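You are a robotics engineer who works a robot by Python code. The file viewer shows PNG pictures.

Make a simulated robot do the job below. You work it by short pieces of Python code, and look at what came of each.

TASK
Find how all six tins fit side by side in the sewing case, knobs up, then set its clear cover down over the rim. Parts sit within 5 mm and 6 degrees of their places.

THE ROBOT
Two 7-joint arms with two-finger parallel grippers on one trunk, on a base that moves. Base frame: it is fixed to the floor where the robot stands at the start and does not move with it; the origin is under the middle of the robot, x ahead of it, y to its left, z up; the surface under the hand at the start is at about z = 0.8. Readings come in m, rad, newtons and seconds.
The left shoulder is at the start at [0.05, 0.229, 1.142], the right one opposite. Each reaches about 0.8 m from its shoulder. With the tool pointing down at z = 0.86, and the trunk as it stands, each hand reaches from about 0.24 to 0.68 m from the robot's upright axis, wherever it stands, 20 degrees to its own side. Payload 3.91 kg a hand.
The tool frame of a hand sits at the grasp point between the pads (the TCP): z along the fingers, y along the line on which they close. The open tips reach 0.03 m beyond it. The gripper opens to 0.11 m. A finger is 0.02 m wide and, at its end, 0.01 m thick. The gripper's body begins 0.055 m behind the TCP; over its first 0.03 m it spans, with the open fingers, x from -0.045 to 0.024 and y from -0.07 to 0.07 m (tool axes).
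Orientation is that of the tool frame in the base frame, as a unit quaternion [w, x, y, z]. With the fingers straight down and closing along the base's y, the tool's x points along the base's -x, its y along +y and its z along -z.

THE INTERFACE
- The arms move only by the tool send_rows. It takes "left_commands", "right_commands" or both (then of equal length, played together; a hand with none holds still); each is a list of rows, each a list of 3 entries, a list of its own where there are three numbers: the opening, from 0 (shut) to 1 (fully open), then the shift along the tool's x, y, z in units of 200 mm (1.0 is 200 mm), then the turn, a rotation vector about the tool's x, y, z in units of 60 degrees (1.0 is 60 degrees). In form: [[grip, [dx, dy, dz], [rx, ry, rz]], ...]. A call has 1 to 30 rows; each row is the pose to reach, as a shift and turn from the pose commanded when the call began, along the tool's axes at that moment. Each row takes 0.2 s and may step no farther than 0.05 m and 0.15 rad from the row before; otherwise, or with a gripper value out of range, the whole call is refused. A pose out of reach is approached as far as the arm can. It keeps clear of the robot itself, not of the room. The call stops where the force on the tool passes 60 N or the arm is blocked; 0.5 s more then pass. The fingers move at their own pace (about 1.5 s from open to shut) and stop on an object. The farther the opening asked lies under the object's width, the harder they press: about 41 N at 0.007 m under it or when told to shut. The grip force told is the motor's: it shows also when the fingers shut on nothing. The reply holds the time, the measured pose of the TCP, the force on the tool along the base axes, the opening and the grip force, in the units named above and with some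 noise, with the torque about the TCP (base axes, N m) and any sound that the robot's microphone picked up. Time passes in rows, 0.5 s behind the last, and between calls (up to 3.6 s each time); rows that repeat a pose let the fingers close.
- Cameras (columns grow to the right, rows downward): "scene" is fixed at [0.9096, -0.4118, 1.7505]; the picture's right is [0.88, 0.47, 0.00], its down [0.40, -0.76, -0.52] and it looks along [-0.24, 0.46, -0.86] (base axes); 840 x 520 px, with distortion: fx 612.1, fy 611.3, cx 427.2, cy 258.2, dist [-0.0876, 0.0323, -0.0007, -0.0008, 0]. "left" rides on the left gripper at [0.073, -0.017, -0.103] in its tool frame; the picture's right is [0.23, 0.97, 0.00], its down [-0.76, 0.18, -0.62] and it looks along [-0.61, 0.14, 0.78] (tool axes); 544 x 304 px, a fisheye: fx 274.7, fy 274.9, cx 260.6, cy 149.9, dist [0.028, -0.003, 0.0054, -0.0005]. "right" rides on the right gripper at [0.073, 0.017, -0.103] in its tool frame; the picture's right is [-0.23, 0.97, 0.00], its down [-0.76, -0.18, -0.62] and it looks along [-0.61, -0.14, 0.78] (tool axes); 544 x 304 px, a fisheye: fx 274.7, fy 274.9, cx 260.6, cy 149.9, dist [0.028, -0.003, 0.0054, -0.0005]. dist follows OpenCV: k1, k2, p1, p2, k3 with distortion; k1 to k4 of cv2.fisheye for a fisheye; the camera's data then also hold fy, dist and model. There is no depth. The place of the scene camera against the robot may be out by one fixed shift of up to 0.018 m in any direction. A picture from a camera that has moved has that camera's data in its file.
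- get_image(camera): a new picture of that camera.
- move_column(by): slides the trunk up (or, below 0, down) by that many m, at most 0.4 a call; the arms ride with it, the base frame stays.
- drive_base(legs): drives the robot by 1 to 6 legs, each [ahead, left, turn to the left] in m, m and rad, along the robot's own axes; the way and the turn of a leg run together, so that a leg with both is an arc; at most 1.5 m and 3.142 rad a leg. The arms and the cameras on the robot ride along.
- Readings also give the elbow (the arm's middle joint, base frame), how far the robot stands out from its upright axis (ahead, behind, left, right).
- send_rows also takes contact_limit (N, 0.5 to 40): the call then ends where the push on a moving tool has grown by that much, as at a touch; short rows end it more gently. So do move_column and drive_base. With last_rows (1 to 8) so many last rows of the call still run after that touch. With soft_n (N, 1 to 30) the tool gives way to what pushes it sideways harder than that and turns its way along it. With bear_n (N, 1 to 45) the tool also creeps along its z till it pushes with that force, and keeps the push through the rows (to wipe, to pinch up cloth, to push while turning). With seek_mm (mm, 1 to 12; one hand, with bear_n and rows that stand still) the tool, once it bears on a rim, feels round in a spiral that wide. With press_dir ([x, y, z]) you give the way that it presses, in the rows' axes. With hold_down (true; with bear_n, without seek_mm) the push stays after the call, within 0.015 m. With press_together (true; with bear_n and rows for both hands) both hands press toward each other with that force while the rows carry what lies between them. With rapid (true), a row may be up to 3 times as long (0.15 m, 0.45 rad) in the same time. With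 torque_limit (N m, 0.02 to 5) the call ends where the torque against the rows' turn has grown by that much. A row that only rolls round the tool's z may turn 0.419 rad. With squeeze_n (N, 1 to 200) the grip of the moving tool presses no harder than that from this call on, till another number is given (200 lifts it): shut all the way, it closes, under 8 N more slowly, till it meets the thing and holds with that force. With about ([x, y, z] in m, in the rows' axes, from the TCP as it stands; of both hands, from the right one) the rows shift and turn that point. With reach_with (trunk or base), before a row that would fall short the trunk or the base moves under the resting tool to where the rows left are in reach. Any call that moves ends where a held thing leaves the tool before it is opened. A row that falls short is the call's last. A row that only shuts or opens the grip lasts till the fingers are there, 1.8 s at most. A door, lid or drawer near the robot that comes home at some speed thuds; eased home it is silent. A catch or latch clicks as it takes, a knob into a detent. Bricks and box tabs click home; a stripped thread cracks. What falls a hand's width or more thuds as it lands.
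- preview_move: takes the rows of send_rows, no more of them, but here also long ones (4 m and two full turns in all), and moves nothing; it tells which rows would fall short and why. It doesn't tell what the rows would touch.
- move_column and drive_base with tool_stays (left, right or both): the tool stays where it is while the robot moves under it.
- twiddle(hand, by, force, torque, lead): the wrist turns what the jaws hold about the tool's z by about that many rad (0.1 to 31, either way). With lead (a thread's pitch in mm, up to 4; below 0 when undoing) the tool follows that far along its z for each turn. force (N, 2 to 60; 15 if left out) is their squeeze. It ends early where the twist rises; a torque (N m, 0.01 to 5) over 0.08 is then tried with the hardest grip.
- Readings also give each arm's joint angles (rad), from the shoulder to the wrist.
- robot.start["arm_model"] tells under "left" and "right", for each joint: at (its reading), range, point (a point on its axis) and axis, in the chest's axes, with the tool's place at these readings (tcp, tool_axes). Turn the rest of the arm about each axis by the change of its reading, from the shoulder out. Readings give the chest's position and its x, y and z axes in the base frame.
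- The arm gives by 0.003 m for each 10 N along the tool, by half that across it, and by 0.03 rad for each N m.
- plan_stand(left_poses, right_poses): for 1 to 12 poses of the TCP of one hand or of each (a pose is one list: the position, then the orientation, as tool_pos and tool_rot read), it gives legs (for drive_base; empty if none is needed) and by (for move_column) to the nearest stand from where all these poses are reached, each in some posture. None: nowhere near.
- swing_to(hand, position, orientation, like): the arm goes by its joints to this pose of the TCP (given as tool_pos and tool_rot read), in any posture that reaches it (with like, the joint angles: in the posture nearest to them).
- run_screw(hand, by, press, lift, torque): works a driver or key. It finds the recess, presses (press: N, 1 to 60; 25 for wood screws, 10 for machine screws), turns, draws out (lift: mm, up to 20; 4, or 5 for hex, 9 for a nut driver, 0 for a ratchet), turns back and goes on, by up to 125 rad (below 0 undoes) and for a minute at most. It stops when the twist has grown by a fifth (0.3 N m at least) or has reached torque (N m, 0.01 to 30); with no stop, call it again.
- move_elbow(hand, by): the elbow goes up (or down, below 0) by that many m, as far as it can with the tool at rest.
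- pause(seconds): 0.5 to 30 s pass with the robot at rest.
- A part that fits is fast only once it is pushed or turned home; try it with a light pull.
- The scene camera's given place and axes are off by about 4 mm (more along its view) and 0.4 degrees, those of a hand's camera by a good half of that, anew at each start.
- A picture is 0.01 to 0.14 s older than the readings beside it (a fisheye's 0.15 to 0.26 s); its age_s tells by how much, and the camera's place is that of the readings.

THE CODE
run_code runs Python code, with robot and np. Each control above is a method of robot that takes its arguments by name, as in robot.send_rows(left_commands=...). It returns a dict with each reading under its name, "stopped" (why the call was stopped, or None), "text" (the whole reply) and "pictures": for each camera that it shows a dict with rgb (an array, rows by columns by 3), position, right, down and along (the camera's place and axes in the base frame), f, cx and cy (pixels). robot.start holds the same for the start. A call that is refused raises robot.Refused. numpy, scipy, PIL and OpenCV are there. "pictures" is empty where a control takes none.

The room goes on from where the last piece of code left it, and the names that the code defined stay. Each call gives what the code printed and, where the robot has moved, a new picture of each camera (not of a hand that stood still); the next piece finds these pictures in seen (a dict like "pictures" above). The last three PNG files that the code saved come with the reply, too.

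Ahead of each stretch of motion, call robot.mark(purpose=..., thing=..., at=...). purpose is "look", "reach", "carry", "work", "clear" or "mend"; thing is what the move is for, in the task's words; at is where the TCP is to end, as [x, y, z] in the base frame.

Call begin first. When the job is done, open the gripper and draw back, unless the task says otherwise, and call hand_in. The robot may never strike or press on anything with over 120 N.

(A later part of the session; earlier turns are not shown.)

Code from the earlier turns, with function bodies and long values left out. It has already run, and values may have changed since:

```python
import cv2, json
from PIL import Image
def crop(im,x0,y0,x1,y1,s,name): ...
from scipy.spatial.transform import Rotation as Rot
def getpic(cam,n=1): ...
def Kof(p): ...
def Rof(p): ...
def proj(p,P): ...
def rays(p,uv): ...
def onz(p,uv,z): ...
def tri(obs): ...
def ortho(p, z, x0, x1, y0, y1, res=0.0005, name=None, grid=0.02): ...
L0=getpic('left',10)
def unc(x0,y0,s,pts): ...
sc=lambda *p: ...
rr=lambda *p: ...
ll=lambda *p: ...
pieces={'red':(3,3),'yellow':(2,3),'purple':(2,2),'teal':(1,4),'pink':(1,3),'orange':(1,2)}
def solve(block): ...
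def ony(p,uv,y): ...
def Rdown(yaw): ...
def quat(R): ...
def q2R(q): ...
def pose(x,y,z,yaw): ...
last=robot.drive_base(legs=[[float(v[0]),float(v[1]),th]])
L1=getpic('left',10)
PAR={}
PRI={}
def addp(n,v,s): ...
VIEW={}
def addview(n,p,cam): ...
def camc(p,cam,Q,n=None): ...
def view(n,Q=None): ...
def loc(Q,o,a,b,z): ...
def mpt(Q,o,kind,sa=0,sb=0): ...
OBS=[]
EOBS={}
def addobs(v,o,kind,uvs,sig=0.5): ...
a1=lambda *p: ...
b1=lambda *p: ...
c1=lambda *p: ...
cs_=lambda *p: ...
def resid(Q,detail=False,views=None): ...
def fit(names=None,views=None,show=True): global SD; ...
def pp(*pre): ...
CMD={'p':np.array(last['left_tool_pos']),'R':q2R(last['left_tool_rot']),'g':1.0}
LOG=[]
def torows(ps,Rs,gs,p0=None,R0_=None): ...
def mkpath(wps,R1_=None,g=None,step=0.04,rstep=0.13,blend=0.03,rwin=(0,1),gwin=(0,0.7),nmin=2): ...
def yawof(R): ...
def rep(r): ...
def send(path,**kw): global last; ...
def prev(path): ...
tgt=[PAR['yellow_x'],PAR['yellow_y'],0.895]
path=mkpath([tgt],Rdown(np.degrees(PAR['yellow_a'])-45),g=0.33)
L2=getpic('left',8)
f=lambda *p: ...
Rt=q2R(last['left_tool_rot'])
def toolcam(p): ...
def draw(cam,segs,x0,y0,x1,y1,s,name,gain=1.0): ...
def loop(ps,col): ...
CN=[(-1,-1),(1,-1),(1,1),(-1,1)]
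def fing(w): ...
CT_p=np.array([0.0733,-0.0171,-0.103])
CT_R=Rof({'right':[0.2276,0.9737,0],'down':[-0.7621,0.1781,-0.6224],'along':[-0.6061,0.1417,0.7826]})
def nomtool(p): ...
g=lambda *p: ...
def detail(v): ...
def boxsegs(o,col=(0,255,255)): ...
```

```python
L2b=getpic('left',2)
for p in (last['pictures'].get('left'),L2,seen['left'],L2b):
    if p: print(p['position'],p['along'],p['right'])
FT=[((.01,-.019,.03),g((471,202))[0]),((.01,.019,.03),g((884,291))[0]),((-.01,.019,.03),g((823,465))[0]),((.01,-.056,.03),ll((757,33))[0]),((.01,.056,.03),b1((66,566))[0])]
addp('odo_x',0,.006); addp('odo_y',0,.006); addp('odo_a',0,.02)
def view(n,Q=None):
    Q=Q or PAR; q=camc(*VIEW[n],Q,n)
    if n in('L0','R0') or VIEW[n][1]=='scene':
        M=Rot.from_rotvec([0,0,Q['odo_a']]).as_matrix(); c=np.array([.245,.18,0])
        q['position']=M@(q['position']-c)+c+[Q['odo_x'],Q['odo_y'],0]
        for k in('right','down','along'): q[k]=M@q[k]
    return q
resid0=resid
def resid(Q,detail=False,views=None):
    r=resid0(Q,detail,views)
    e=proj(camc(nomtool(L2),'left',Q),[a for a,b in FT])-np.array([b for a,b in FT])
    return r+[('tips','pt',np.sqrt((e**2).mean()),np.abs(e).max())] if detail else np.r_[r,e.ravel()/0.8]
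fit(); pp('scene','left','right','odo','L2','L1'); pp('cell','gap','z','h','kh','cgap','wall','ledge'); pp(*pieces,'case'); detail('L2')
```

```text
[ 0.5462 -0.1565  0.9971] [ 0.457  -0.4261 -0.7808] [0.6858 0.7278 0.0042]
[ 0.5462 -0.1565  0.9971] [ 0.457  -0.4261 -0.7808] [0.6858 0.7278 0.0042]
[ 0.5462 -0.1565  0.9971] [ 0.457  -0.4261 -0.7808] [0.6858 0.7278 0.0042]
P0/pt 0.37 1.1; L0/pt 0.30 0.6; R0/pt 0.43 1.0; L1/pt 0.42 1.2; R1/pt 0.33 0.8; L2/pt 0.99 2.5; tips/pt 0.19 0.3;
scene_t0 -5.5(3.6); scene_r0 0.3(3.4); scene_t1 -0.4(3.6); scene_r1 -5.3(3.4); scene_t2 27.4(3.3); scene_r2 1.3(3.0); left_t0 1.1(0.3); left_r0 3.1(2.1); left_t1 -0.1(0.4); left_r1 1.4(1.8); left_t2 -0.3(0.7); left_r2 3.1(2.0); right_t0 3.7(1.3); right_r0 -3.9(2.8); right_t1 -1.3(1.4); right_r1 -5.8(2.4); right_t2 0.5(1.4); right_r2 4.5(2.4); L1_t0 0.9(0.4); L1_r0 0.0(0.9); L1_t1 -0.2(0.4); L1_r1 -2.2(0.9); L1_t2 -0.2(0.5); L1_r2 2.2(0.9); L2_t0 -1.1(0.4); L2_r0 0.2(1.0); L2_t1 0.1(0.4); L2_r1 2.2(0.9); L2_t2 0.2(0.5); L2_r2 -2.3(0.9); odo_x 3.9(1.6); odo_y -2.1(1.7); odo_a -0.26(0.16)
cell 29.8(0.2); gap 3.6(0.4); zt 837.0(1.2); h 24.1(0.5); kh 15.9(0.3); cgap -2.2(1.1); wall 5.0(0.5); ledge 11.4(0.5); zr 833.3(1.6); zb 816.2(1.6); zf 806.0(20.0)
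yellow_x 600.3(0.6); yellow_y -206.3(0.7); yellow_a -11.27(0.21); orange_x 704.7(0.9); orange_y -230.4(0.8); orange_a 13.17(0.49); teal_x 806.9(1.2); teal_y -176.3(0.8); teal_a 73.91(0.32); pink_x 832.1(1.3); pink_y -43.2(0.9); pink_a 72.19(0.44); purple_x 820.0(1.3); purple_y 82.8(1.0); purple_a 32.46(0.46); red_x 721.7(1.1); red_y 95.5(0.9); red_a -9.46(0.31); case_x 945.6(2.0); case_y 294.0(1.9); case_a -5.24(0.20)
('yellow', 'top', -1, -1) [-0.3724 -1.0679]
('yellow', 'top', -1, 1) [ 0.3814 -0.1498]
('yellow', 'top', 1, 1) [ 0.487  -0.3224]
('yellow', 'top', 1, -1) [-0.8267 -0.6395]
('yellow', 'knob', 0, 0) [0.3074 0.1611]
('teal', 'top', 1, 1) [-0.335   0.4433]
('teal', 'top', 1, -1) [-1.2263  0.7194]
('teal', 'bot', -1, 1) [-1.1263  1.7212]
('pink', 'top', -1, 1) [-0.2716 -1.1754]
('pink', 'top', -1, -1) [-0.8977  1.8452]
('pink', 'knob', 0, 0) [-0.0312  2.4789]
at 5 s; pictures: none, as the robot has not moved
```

```python
from scipy.ndimage import map_coordinates, gaussian_filter1d
def hitbox(C,X,cen,R,half):
    o=(C-cen)@R; d=(X-C)@R
    with np.errstate(divide='ignore',invalid='ignore'):
        t1=(-half-o)/d; t2=(half-o)/d
    tn=np.minimum(t1,t2).max(1); tf=np.maximum(t1,t2).min(1)
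    return (tn<tf)&(tn<1-0.0015/np.linalg.norm(X-C,axis=1))&(tf>0)
def Rz(a): return Rot.from_rotvec([0,0,a]).as_matrix()
def boxes_of(o,m=0.0):
    k=o.split('@')[0]; Q=PAR; R=Rz(Q[o+'_a'])
    if k in pieces:
        nb,na=pieces[k]; t=mpt(Q,o,'top')
        return [(t-[0,0,Q['h']/2],R,np.array([(na*Q['cell']-Q['gap'])/2+m,(nb*Q['cell']-Q['gap'])/2+m,Q['h']/2])),(t+[0,0,.009],R,np.array([.009,.009,.011]))]
def gripmask(cam,w):
    M=np.zeros((304,544),np.uint8)
    q=camc(nomtool(L2),'left',PAR)
    if cam=='right':
        q=nomtool(L2); q['position']=CT_p*[1,-1,1]; q['right']=CT_R[0]*[-1,1,1]; q['down']=CT_R[1]*[1,-1,1]; q['along']=CT_R[2]*[1,-1,1]
        cv2.fillPoly(M,[np.array([(40,304),(75,208),(250,192),(455,155),(485,215),(510,304)])],1)
    else: cv2.fillPoly(M,[np.array([(0,304),(0,265),(30,200),(65,150),(200,182),(300,197),(440,212),(462,265),(485,304)])],1)
    for sg in(-1,1):
        for z0,z1,t in[(.03,-.06,.011),(.002,-.06,.017),(-.04,-.06,.021)]:
            P=[(x,sg*(w/2+y),z) for x in(-.0105,.0105) for y in(0.0005,t) for z in np.linspace(z0,z1,4)]
            cv2.fillConvexPoly(M,cv2.convexHull(proj(q,P).round().astype(np.int32)),1)
    return cv2.dilate(M,np.ones((7,7),np.uint8))
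GW={'L0':.11,'R0':.11,'L1':.11,'R1':.11,'L2':.036}
def edgemeas(cam,A,B,mask,occ,rng=3,t0=.1,t1=.9,thr=4,sp=4):
    L=np.linalg.norm(np.diff(proj(cam,[A,B]),axis=0)); n=int(max(2,min(30,L*(t1-t0)/sp)))
    t=np.linspace(t0,t1,n); X=np.outer(1-t,A)+np.outer(t,B); uv=proj(cam,X)
    tg=proj(cam,X+(B-A)*1e-3)-uv; tg/=np.linalg.norm(tg,axis=1)[:,None]; nn=np.c_[-tg[:,1],tg[:,0]]
    H,W=cam['rgb'].shape[:2]; ok=(uv[:,0]>4)&(uv[:,0]<W-5)&(uv[:,1]>4)&(uv[:,1]<H-5)
    for b in occ: ok&=~hitbox(cam['position'],X,*b)
    out=[]; s=np.arange(-rng-1,rng+1.01,.25); im=cam['rgb'].astype(np.float32)
    for i in np.where(ok)[0]:
        if mask is not None and mask[int(round(uv[i,1])),int(round(uv[i,0]))]: continue
        G=(uv[i]+s[:,None,None]*nn[i]+np.linspace(-2,2,5)[None,:,None]*tg[i]).astype(np.float32)
        pr=cv2.remap(im,G[...,0],G[...,1],cv2.INTER_CUBIC).mean(1)
        gr=np.linalg.norm(gaussian_filter1d(pr,2,axis=0,order=1),axis=1)*4
        j=4+np.argmax(gr[4:-4])
        if gr[j]<thr or gr[j]<gr[j-1] or gr[j]<gr[j+1]: continue
        d=s[j]+.25*.5*(gr[j-1]-gr[j+1])/(gr[j-1]-2*gr[j]+gr[j+1]-1e-9)
        out.append((t[i],uv[i]+d*nn[i],nn[i],d))
    if not out: return None
    return dict(t=np.array([o[0] for o in out]),uv=np.array([o[1] for o in out]),n=np.array([o[2] for o in out]),d=np.array([o[3] for o in out]))
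COVERBOX=[(np.array([.68,-.065,.83]),Rz(np.radians(-20)),np.array([.092,.107,.028])),(np.array([.68,-.065,.87]),np.eye(3),np.array([.018,.018,.025]))]
def tinedges(v,objs,others=(),rng=2.5,extra=(),keep=False):
    cam=view(v); mask=None if VIEW[v][1]=='scene' else gripmask(VIEW[v][1],GW[v]); E=EOBS.get(v,[]) if keep else []
    for o in objs:
        occ=boxes_of(o)+sum([boxes_of(x,.002) for x in list(objs)+list(others) if x!=o],[])+list(extra)
        for i in range(4):
            a,b=(o,'top',*CN[i]),(o,'top',*CN[(i+1)%4]); A,B=mpt(PAR,*a),mpt(PAR,*b)
            mid=(A+B)/2; out=mid-mpt(PAR,o,'top')
            if out@(cam['position']-mid)>0:
                u=proj(cam,[A,B,mid,mid-[0,0,PAR['h']]]); tg=(u[1]-u[0])/np.linalg.norm(u[1]-u[0]); dd=u[3]-u[2]
                if abs(tg[0]*dd[1]-tg[1]*dd[0])<4.5: continue
            e=edgemeas(cam,A,B,mask,occ,rng,.15,.85)
            if e: e.update(a=a,b=b,sig=0.2*np.sqrt(1+len(e['t'])/2)); E.append(e)
    EOBS[v]=E
OBS[:]=[o[:6]+((1.5 if o[2] in('top','bot') else o[6]),) for o in OBS]
for it in range(2):
    for v in VIEW: tinedges(v,list(pieces),extra=COVERBOX)
    fit()
pp('scene','left','right','odo','L2','L1'); pp('cell','gap','z','h','kh','cgap','wall','ledge'); pp(*pieces,'case'); detail('L2')
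def edet(v):
    cam=view(v)
    for e in EOBS[v]:
        X=np.outer(1-e['t'],mpt(PAR,*e['a']))+np.outer(e['t'],mpt(PAR,*e['b'])); r=((e['uv']-proj(cam,X))*e['n']).sum(1)
        print(e['a'],e['b'][1:],len(r),'%.2f %.2f'%(r.mean(),r.std()))
edet('L2'); edet('L1'); edet('P0')
```

```text
P0/pt 0.48 1.4; P0/edge 0.32 1.2; L0/pt 0.61 1.2; L0/edge 0.19 0.7; R0/pt 0.46 1.4; R0/edge 0.23 0.5; L1/pt 0.60 1.5; L1/edge 0.22 0.8; R1/pt 0.44 1.2; R1/edge 0.21 0.8; L2/pt 1.07 2.7; L2/edge 0.45 2.0; tips/pt 0.26 0.5;
P0/pt 0.51 1.5; P0/edge 0.52 2.4; L0/pt 0.60 1.1; L0/edge 0.20 0.6; R0/pt 0.39 1.3; R0/edge 0.23 0.6; L1/pt 0.62 1.6; L1/edge 0.31 2.5; R1/pt 0.46 1.3; R1/edge 0.23 0.8; L2/pt 1.29 3.1; L2/edge 0.63 2.4; tips/pt 0.30 0.6;
scene_t0 -10.2(3.2); scene_r0 3.6(2.8); scene_t1 -4.9(3.1); scene_r1 -10.1(3.0); scene_t2 28.0(3.1); scene_r2 7.4(2.9); left_t0 0.4(0.3); left_r0 5.3(1.7); left_t1 -0.5(0.3); left_r1 -2.4(1.7); left_t2 -0.2(0.7); left_r2 -1.2(1.9); right_t0 4.2(1.2); right_r0 -1.9(2.4); right_t1 -2.1(1.3); right_r1 -6.3(2.1); right_t2 -0.3(1.2); right_r2 4.4(2.2); L1_t0 0.8(0.4); L1_r0 -0.2(0.9); L1_t1 -0.4(0.4); L1_r1 -2.4(0.9); L1_t2 -0.3(0.5); L1_r2 4.7(0.8); L2_t0 -0.7(0.4); L2_r0 0.4(0.9); L2_t1 0.0(0.4); L2_r1 1.5(0.9); L2_t2 0.5(0.5); L2_r2 -5.7(0.8); odo_x 5.2(1.6); odo_y -2.0(1.5); odo_a -0.41(0.16)
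cell 29.6(0.1); gap 1.9(0.3); zt 837.4(1.2); h 24.1(0.9); kh 15.5(0.3); cgap -0.7(0.9); wall 5.1(0.5); ledge 11.4(0.5); zr 834.6(1.5); zb 817.5(1.5); zf 806.0(20.0)
yellow_x 600.4(0.6); yellow_y -206.3(0.7); yellow_a -11.68(0.23); orange_x 706.0(0.9); orange_y -231.2(0.8); orange_a 13.77(0.53); teal_x 808.3(1.1); teal_y -176.3(0.8); teal_a 73.76(0.31); pink_x 833.3(1.2); pink_y -42.4(0.8); pink_a 72.24(0.43); purple_x 821.1(1.3); purple_y 83.5(1.0); purple_a 33.01(0.50); red_x 722.8(1.0); red_y 95.6(0.9); red_a -9.46(0.32); case_x 946.5(1.9); case_y 295.0(1.8); case_a -5.14(0.19)
('yellow', 'top', -1, -1) [-3.1101 -1.0345]
('yellow', 'top', -1, 1) [-0.0125 -1.5642]
('yellow', 'top', 1, 1) [0.5712 0.038 ]
('yellow', 'top', 1, -1) [-2.3767  0.5021]
('yellow', 'knob', 0, 0) [-0.6436  0.1908]
('teal', 'top', 1, 1) [-0.1655 -0.8498]
('teal', 'top', 1, -1) [-1.1873  0.1351]
('teal', 'bot', -1, 1) [-1.3156  1.2999]
('pink', 'top', -1, 1) [-0.4625 -2.8187]
('pink', 'top', -1, -1) [-1.2136  1.0189]
('pink', 'knob', 0, 0) [-0.3712  0.5804]
('yellow', 'top', -1, -1) ('top', 1, -1) 12 0.35 1.10
('yellow', 'top', 1, -1) ('top', 1, 1) 4 0.38 0.10
('teal', 'top', -1, -1) ('top', 1, -1) 6 -0.01 0.05
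('teal', 'top', 1, -1) ('top', 1, 1) 2 0.49 0.06
('teal', 'top', 1, 1) ('top', -1, 1) 14 0.27 0.13
('pink', 'top', -1, -1) ('top', 1, -1) 4 -0.09 0.14
('pink', 'top', 1, 1) ('top', -1, 1) 9 0.43 0.31
('pink', 'top', -1, 1) ('top', -1, -1) 3 -0.40 0.29
('red', 'top', -1, -1) ('top', 1, -1) 10 -0.05 0.12
('red', 'top', 1, -1) ('top', 1, 1) 9 0.08 0.18
('red', 'top', 1, 1) ('top', -1, 1) 6 -0.13 0.05
('red', 'top', -1, 1) ('top', -1, -1) 1 -0.29 0.00
('yellow', 'top', -1, -1) ('top', 1, -1) 10 -0.04 0.19
('yellow', 'top', 1, -1) ('top', 1, 1) 6 -0.28 0.09
('yellow', 'top', 1, 1) ('top', -1, 1) 10 0.14 0.11
('purple', 'top', -1, -1) ('top', 1, -1) 4 -0.02 0.04
('purple', 'top', 1, -1) ('top', 1, 1) 3 0.09 0.06
('purple', 'top', -1, 1) ('top', -1, -1) 6 0.08 0.02
('teal', 'top', -1, -1) ('top', 1, -1) 9 -0.07 0.36
('teal', 'top', 1, 1) ('top', -1, 1) 12 -0.07 0.11
('teal', 'top', -1, 1) ('top', -1, -1) 2 0.35 0.11
('pink', 'top', -1, -1) ('top', 1, -1) 3 0.30 0.02
('pink', 'top', 1, -1) ('top', 1, 1) 2 -0.17 0.17
('pink', 'top', 1, 1) ('top', -1, 1) 6 -0.04 0.10
('orange', 'top', -1, -1) ('top', 1, -1) 3 0.88 1.13
('orange', 'top', 1, -1) ('top', 1, 1) 2 -0.44 0.08
('orange', 'top', 1, 1) ('top', -1, 1) 6 0.15 0.06
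('red', 'top', -1, -1) ('top', 1, -1) 8 -0.14 0.04
('red', 'top', 1, 1) ('top', -1, 1) 8 -0.19 0.09
('red', 'top', -1, 1) ('top', -1, -1) 7 0.19 0.05
('yellow', 'top', 1, -1) ('top', 1, 1) 6 -0.51 0.06
('yellow', 'top', 1, 1) ('top', -1, 1) 9 0.19 0.28
('yellow', 'top', -1, 1) ('top', -1, -1) 6 -0.02 0.06
('purple', 'top', -1, -1) ('top', 1, -1) 6 1.09 1.23
('purple', 'top', 1, -1) ('top', 1, 1) 5 0.02 0.10
('purple', 'top', 1, 1) ('top', -1, 1) 5 0.21 0.16
('teal', 'top', 1, -1) ('top', 1, 1) 3 0.03 0.02
('teal', 'top', 1, 1) ('top', -1, 1) 13 -0.17 0.39
('pink', 'top', 1, -1) ('top', 1, 1) 3 -0.05 0.10
('pink', 'top', 1, 1) ('top', -1, 1) 8 -0.21 0.54
('pink', 'top', -1, 1) ('top', -1, -1) 3 0.04 0.09
('orange', 'top', 1, 1) ('top', -1, 1) 3 -0.38 0.02
('orange', 'top', -1, 1) ('top', -1, -1) 3 -0.42 0.09
at 5 s; pictures: none, as the robot has not moved
```

```python
import copy
OBS[:]=[o[:6]+((0.8 if o[2] in('top',) and o[0]=='L2' and o[1]=='yellow' else o[6]),) for o in OBS]
EOBS['L2']=EOBS['L2'][1:]
SAVE=(dict(PAR),dict(PRI))
def cost(): 
    r=resid(PAR); return (2*2.25*(np.sqrt(1+r*r/2.25)-1)).sum(), sum(((PAR[n]-PRI[n][0])/PRI[n][1])**2 for n in PAR)
def restore():
    PAR.clear(); PAR.update(SAVE[0]); PRI.clear(); PRI.update(SAVE[1])
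fit(); print(cost()); pp('cell','gap','z','yellow')
for k in pieces: addp(k+'_z',.835,.02)
fit(); print('heights',cost()); pp('cell','gap','z',*pieces,'scene','odo'); restore()
for v in('L0','L1','L2','R0','R1'):
    for i in range(3): PRI[f'{v}_t{i}']=(0,.0015); PRI[f'{v}_r{i}']=(0,.005)
fit(); print('poses',cost()); pp('cell','gap','z','yellow','scene','odo','L1','L2'); restore()
```

```text
P0/pt 0.49 1.4; P0/edge 0.53 2.4; L0/pt 0.60 1.1; L0/edge 0.20 0.7; R0/pt 0.43 1.4; R0/edge 0.23 0.5; L1/pt 0.61 1.6; L1/edge 0.31 2.5; R1/pt 0.45 1.2; R1/edge 0.22 0.8; L2/pt 1.02 2.8; L2/edge 0.35 1.0; tips/pt 0.23 0.4;
(np.float64(276.5837961961534), np.float64(89.40148815139804))
cell 29.7(0.1); gap 2.1(0.3); zt 835.9(1.2); yellow_x 601.0(0.6); yellow_y -206.4(0.7); yellow_a -11.25(0.23); zr 832.9(1.5); zb 815.7(1.5); zf 806.0(20.0)
P0/pt 0.49 1.5; P0/edge 0.51 2.5; L0/pt 0.59 1.0; L0/edge 0.20 0.6; R0/pt 0.50 1.4; R0/edge 0.22 0.5; L1/pt 0.63 1.6; L1/edge 0.33 2.6; R1/pt 0.47 1.2; R1/edge 0.22 0.8; L2/pt 1.06 2.9; L2/edge 0.32 0.9; tips/pt 0.22 0.4;
heights (np.float64(270.0549785497965), np.float64(80.00431926966694))
scene_t0 -5.0(3.4); scene_r0 -0.0(3.2); scene_t1 -0.6(3.3); scene_r1 -5.6(3.2); scene_t2 24.1(3.1); scene_r2 6.2(3.0); cell 29.7(0.1); gap 2.1(0.3); zt 830.0(20.0); yellow_x 600.5(0.6); yellow_y -206.0(0.7); yellow_a -11.23(0.23); orange_x 706.8(0.9); orange_y -231.1(0.8); orange_a 13.96(0.51); teal_x 809.4(1.1); teal_y -175.7(0.8); teal_a 73.76(0.32); pink_x 834.5(1.2); pink_y -41.3(0.8); pink_a 72.31(0.43); purple_x 821.7(1.3); purple_y 84.9(1.0); purple_a 32.96(0.51); red_x 722.7(1.1); red_y 96.7(0.9); red_a -9.43(0.32); zr 833.2(1.7); zb 816.0(1.7); zf 806.0(20.0); odo_x 4.5(1.6); odo_y -1.3(1.6); odo_a -0.36(0.16); red_z 837.1(1.3); yellow_z 836.0(1.2); purple_z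 836.0(1.4); teal_z 835.1(1.3); pink_z 835.0(1.3); orange_z 835.0(1.3)
P0/pt 0.51 1.4; P0/edge 0.52 2.5; L0/pt 0.55 0.9; L0/edge 0.16 0.6; R0/pt 0.41 1.4; R0/edge 0.23 0.6; L1/pt 0.59 1.6; L1/edge 0.30 2.5; R1/pt 0.44 1.2; R1/edge 0.21 0.8; L2/pt 0.83 3.0; L2/edge 0.20 0.6; tips/pt 0.21 0.4;
poses (np.float64(227.52625247739715), np.float64(18.535628765567644))
scene_t0 -4.5(4.0); scene_r0 1.4(2.8); scene_t1 4.1(3.6); scene_r1 -9.0(3.3); scene_t2 12.1(5.1); scene_r2 5.1(3.6); L1_t0 0.9(1.1); L1_r0 4.4(2.8); L1_t1 -1.0(1.1); L1_r1 -6.4(3.0); L1_t2 -0.5(1.1); L1_r2 5.6(2.8); cell 30.1(0.2); gap 2.0(0.3); zt 831.8(2.0); yellow_x 602.5(1.3); yellow_y -208.9(1.3); yellow_a -11.47(0.27); zr 828.3(2.2); zb 811.0(2.3); zf 806.0(20.0); L2_t0 -0.9(1.1); L2_r0 -0.7(3.2); L2_t1 0.6(1.1); L2_r1 8.3(3.2); L2_t2 0.8(1.2); L2_r2 -9.1(2.8); odo_x 1.2(2.5); odo_y 0.8(2.4); odo_a -0.24(0.26)
at 5 s; pictures: none, as the robot has not moved
```

```python
def addview(n,p,cam,w=None):
    VIEW[n]=(p,cam)
    if cam!='scene':
        GW[n]=last['left_grip_width'] if w is None else w
        for i in range(3): addp(f'{n}_t{i}',0,.0012); addp(f'{n}_r{i}',0,.005)
for v in('L0','L1','L2','R0','R1'):
    for i in range(3): PRI[f'{v}_t{i}']=(0,.0012); PRI[f'{v}_r{i}']=(0,.005)
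PRI['cell']=(.03,.0001); PRI['gap']=(.002,.0003); PRI['odo_x']=PRI['odo_y']=(0,.002); PRI['odo_a']=(0,.003)
OBS[:]=[o for o in OBS if not(o[0]=='L2' and o[1:5]==('pink','top',-1,1))]
fit(); pp('cell','gap','z','h','kh','cgap','wall','ledge'); pp(*pieces,'case')
def toolof(v):
    c=view(v); t=camc(nomtool(L2),'left',PAR); R=Rof(c).T@Rof(t); return c['position']-R@t['position'],R
pt,Rt=toolof('L2'); print(pt,yawof(Rt),Rt[:,2],'tin in tool',Rt.T@(mpt(PAR,'yellow','top')-pt))
d=mpt(PAR,'yellow','top')+[0,0,.033]-pt; print(d)
assert np.abs(d[:2]).max()<.005 and -.036<d[2]<-.022
tgt=CMD['p']+d
robot.mark(purpose='reach',thing='yellow tin',at=tgt.tolist())
send(mkpath([tgt],step=.015),contact_limit=6)
def grip(g,**kw): return send(([CMD['p']],[CMD['R']],[g]),**kw)
if not last['stopped']: grip(0,squeeze_n=30)
L3=getpic('left',8); crop(L3['rgb'],120,0,400,210,4.5,'a.png')
```

```text
P0/pt 0.51 1.4; P0/edge 0.52 2.5; L0/pt 0.55 0.9; L0/edge 0.17 0.6; R0/pt 0.40 1.4; R0/edge 0.23 0.6; L1/pt 0.59 1.7; L1/edge 0.29 2.5; R1/pt 0.44 1.2; R1/edge 0.21 0.8; L2/pt 0.56 1.2; L2/edge 0.20 0.6; tips/pt 0.19 0.4;
cell 30.0(0.1); gap 2.0(0.2); zt 832.3(1.4); h 24.6(0.9); kh 15.7(0.3); cgap -0.6(0.8); wall 5.2(0.5); ledge 11.5(0.5); zr 828.9(1.6); zb 811.6(1.7); zf 806.0(20.0)
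yellow_x 602.3(1.0); yellow_y -208.5(1.1); yellow_a -11.39(0.25); orange_x 709.8(1.3); orange_y -233.7(1.2); orange_a 13.94(0.54); teal_x 813.6(1.5); teal_y -178.0(1.3); teal_a 73.78(0.33); pink_x 838.7(1.5); pink_y -42.0(1.4); pink_a 72.92(0.44); purple_x 825.5(1.6); purple_y 86.1(1.4); purple_a 33.18(0.52); red_x 725.6(1.4); red_y 98.2(1.3); red_a -9.29(0.34); case_x 952.3(2.3); case_y 301.6(2.2); case_a -5.00(0.22)
[ 0.6008 -0.2098  0.8942] -57.119734799869136 [ 0.004   0.0007 -1.    ] tin in tool [0.0003 0.0017 0.0619]
[ 0.0015  0.0013 -0.0289]
stop None pos [0.6034, -0.206, 0.865] cmd [ 0.6023 -0.2078  0.8661] yaw -56.46 z [ 0.0045 -0.0001] F [-0.4, -1.0, 1.2] T [0.01, 0.01, -0.01] w 0.036 0.1 q [1.393, 0.464, -1.58, 1.436, -1.723, 1.464, -2.101] chest 1.1419
  > left joints allow a turn about the tool's z of: [0.873, -5.411]
stop None pos [0.6032, -0.2062, 0.8649] cmd [ 0.6023 -0.2078  0.8661] yaw -56.46 z [-0.0009 -0.0018] F [-0.4, -0.3, 0.2] T [0.01, -0.02, 0.01] w 0.012 25.4 q [1.391, 0.468, -1.578, 1.436, -1.721, 1.461, -2.103] chest 1.1419
  > left joints allow a turn about the tool's z of: [0.873, -5.411]
at 8 s; pictures: scene, left, a.png
```

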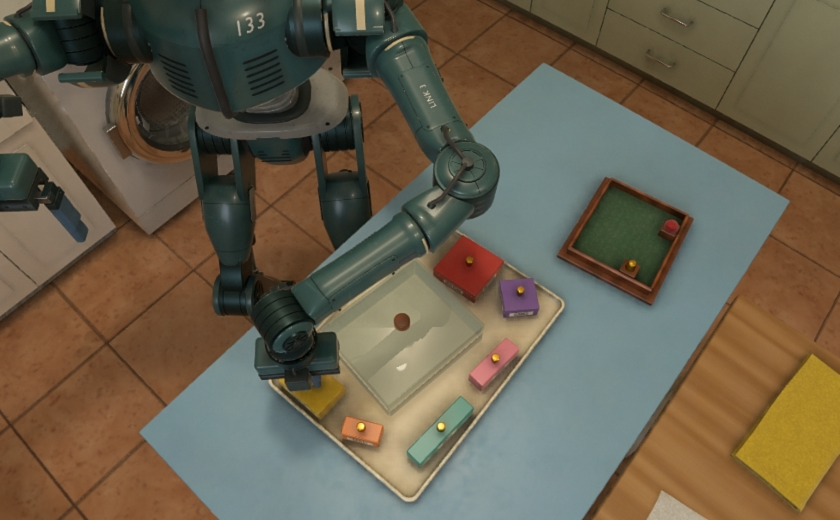

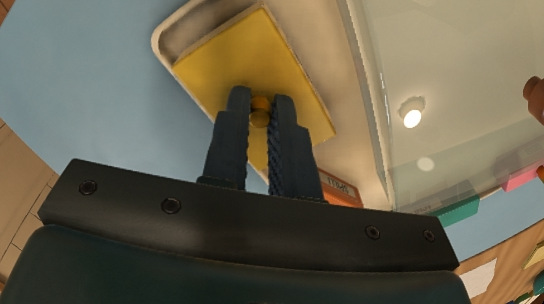

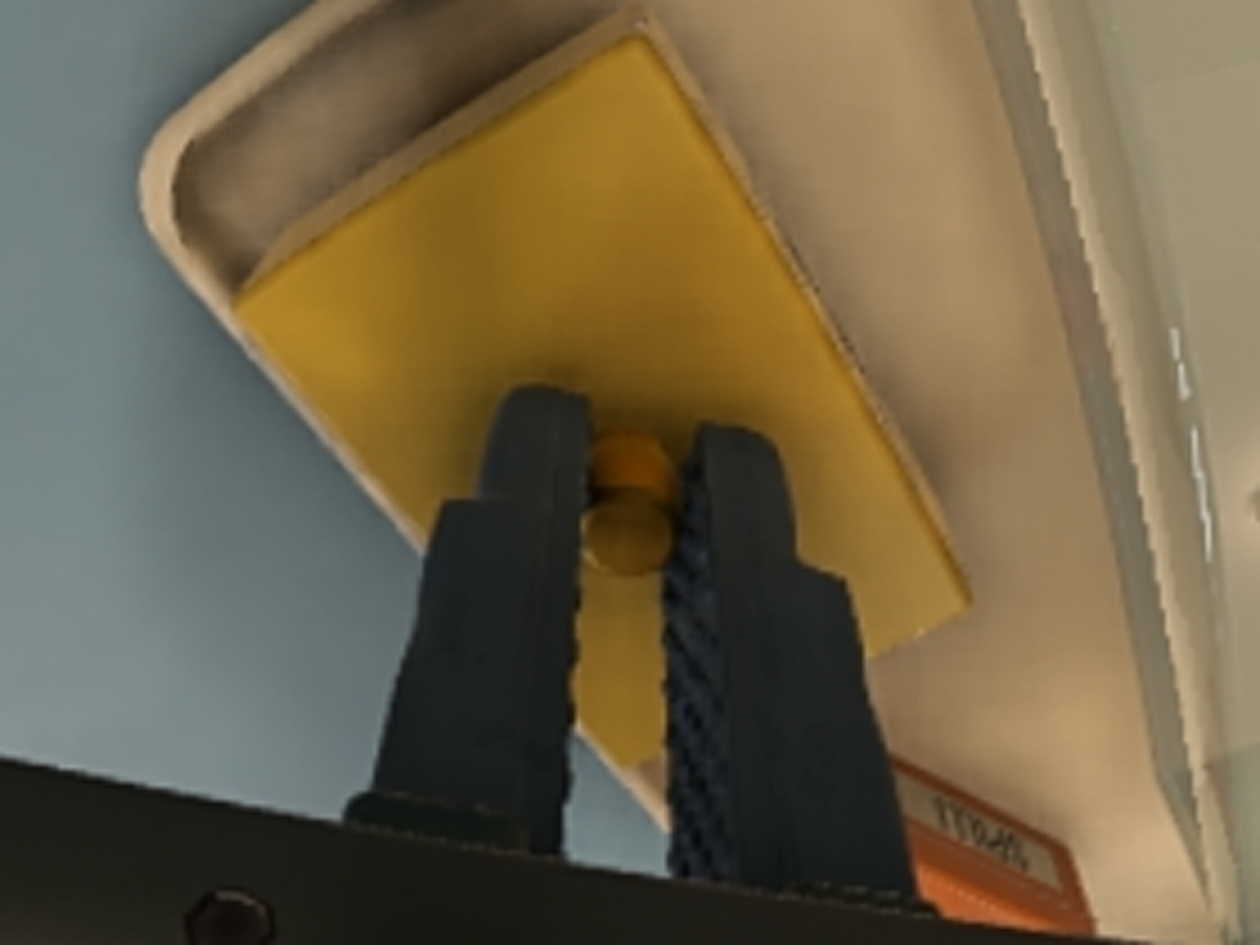

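```python
SOL=solve([(0,1),(1,5)])[0][0]
def slot(k):
    r,c,h,w=SOL[k]; return (2.5-r-h/2)*.03,(3-c-w/2)*.03
def carry(k,yaw,zup=.985,zh=.899):
    t=loc(PAR,'case',*slot(k),zh); p=CMD['p']
    path=mkpath([[p[0],p[1],zup],[t[0],t[1],min(zup,.955)],t],Rdown(yaw),blend=.05,rwin=(.1,.93),step=.045)
    txt=robot.preview_move(left_commands=torows(*path))['text']; print(len(path[0]),txt); assert 'every row' in txt
    robot.mark(purpose='carry',thing=k+' tin',at=[t[0],t[1],.868])
    send(path)
carry('yellow',yawof(CMD['R'])+90+np.degrees(PAR['case_a']-PAR['yellow_a']))
L4=getpic('left',8); crop(L4['rgb'],100,0,500,230,3.5,'a.png')
```

```text
26 every row is in reach
stop None pos [0.9099, 0.3516, 0.8978] cmd [0.9114 0.3503 0.899 ] yaw 39.77 z [-0.0019 -0.0007] F [-0.5, 0.5, -0.7] T [-0.03, 0.0, 0.0] w 0.012 24.2 q [1.501, 2.033, -1.71, 1.59, -1.541, 1.368, -1.852] chest 1.1421
  > left joints allow a turn about the tool's z of: [1.047, -4.712]
at 14 s; pictures: scene, left, a.png
```

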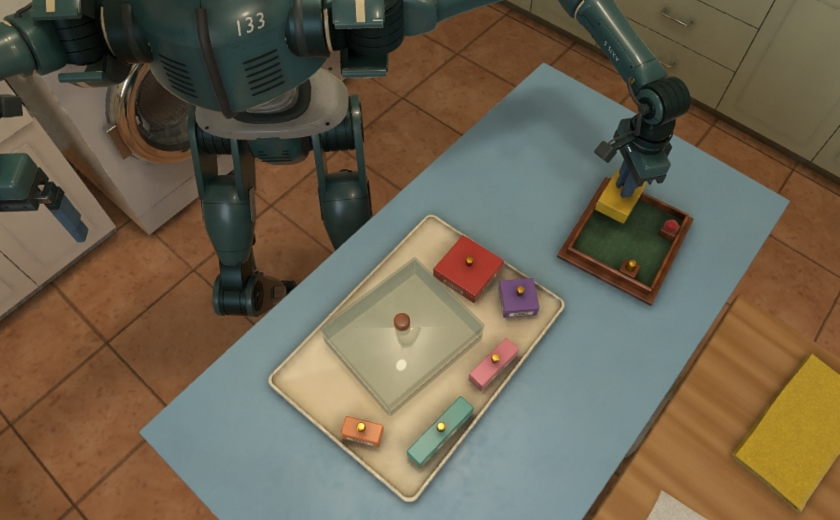

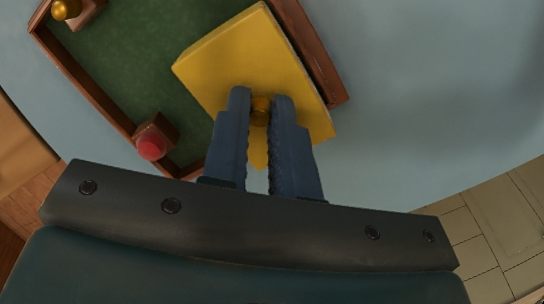

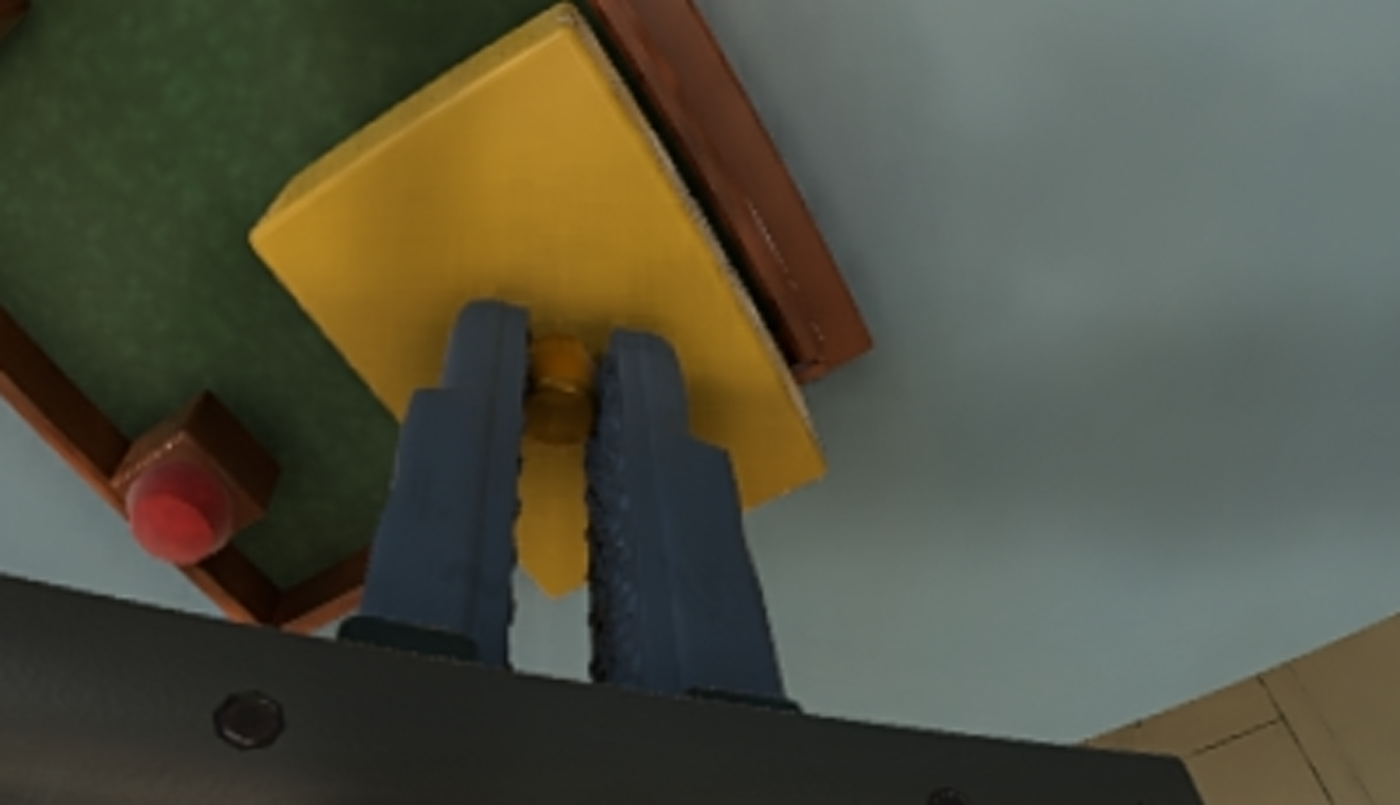

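```python
addview('L3',L3,'left'); addview('L4',L4,'left'); P4=getpic('scene',10); addview('P4',P4,'scene')
PAR['zf']=PAR['zb']
def casesegs(): return sum([loop([mpt(PAR,'case',k,*c) for c in CN],col) for k,col in[('in',(0,255,255)),('floor',(255,255,0)),('out',(255,0,255)),('base',(255,255,255))]],[])
draw(view('L4'),casesegs(),10,0,370,200,4,'a.png',1.6)
draw(view('L4'),[],10,0,220,200,6,'b.png',1.8)
draw(view('L4'),[],240,0,370,150,8,'c.png',1.8)
```

```text
at 14 s; pictures: a.png, b.png, c.png
```

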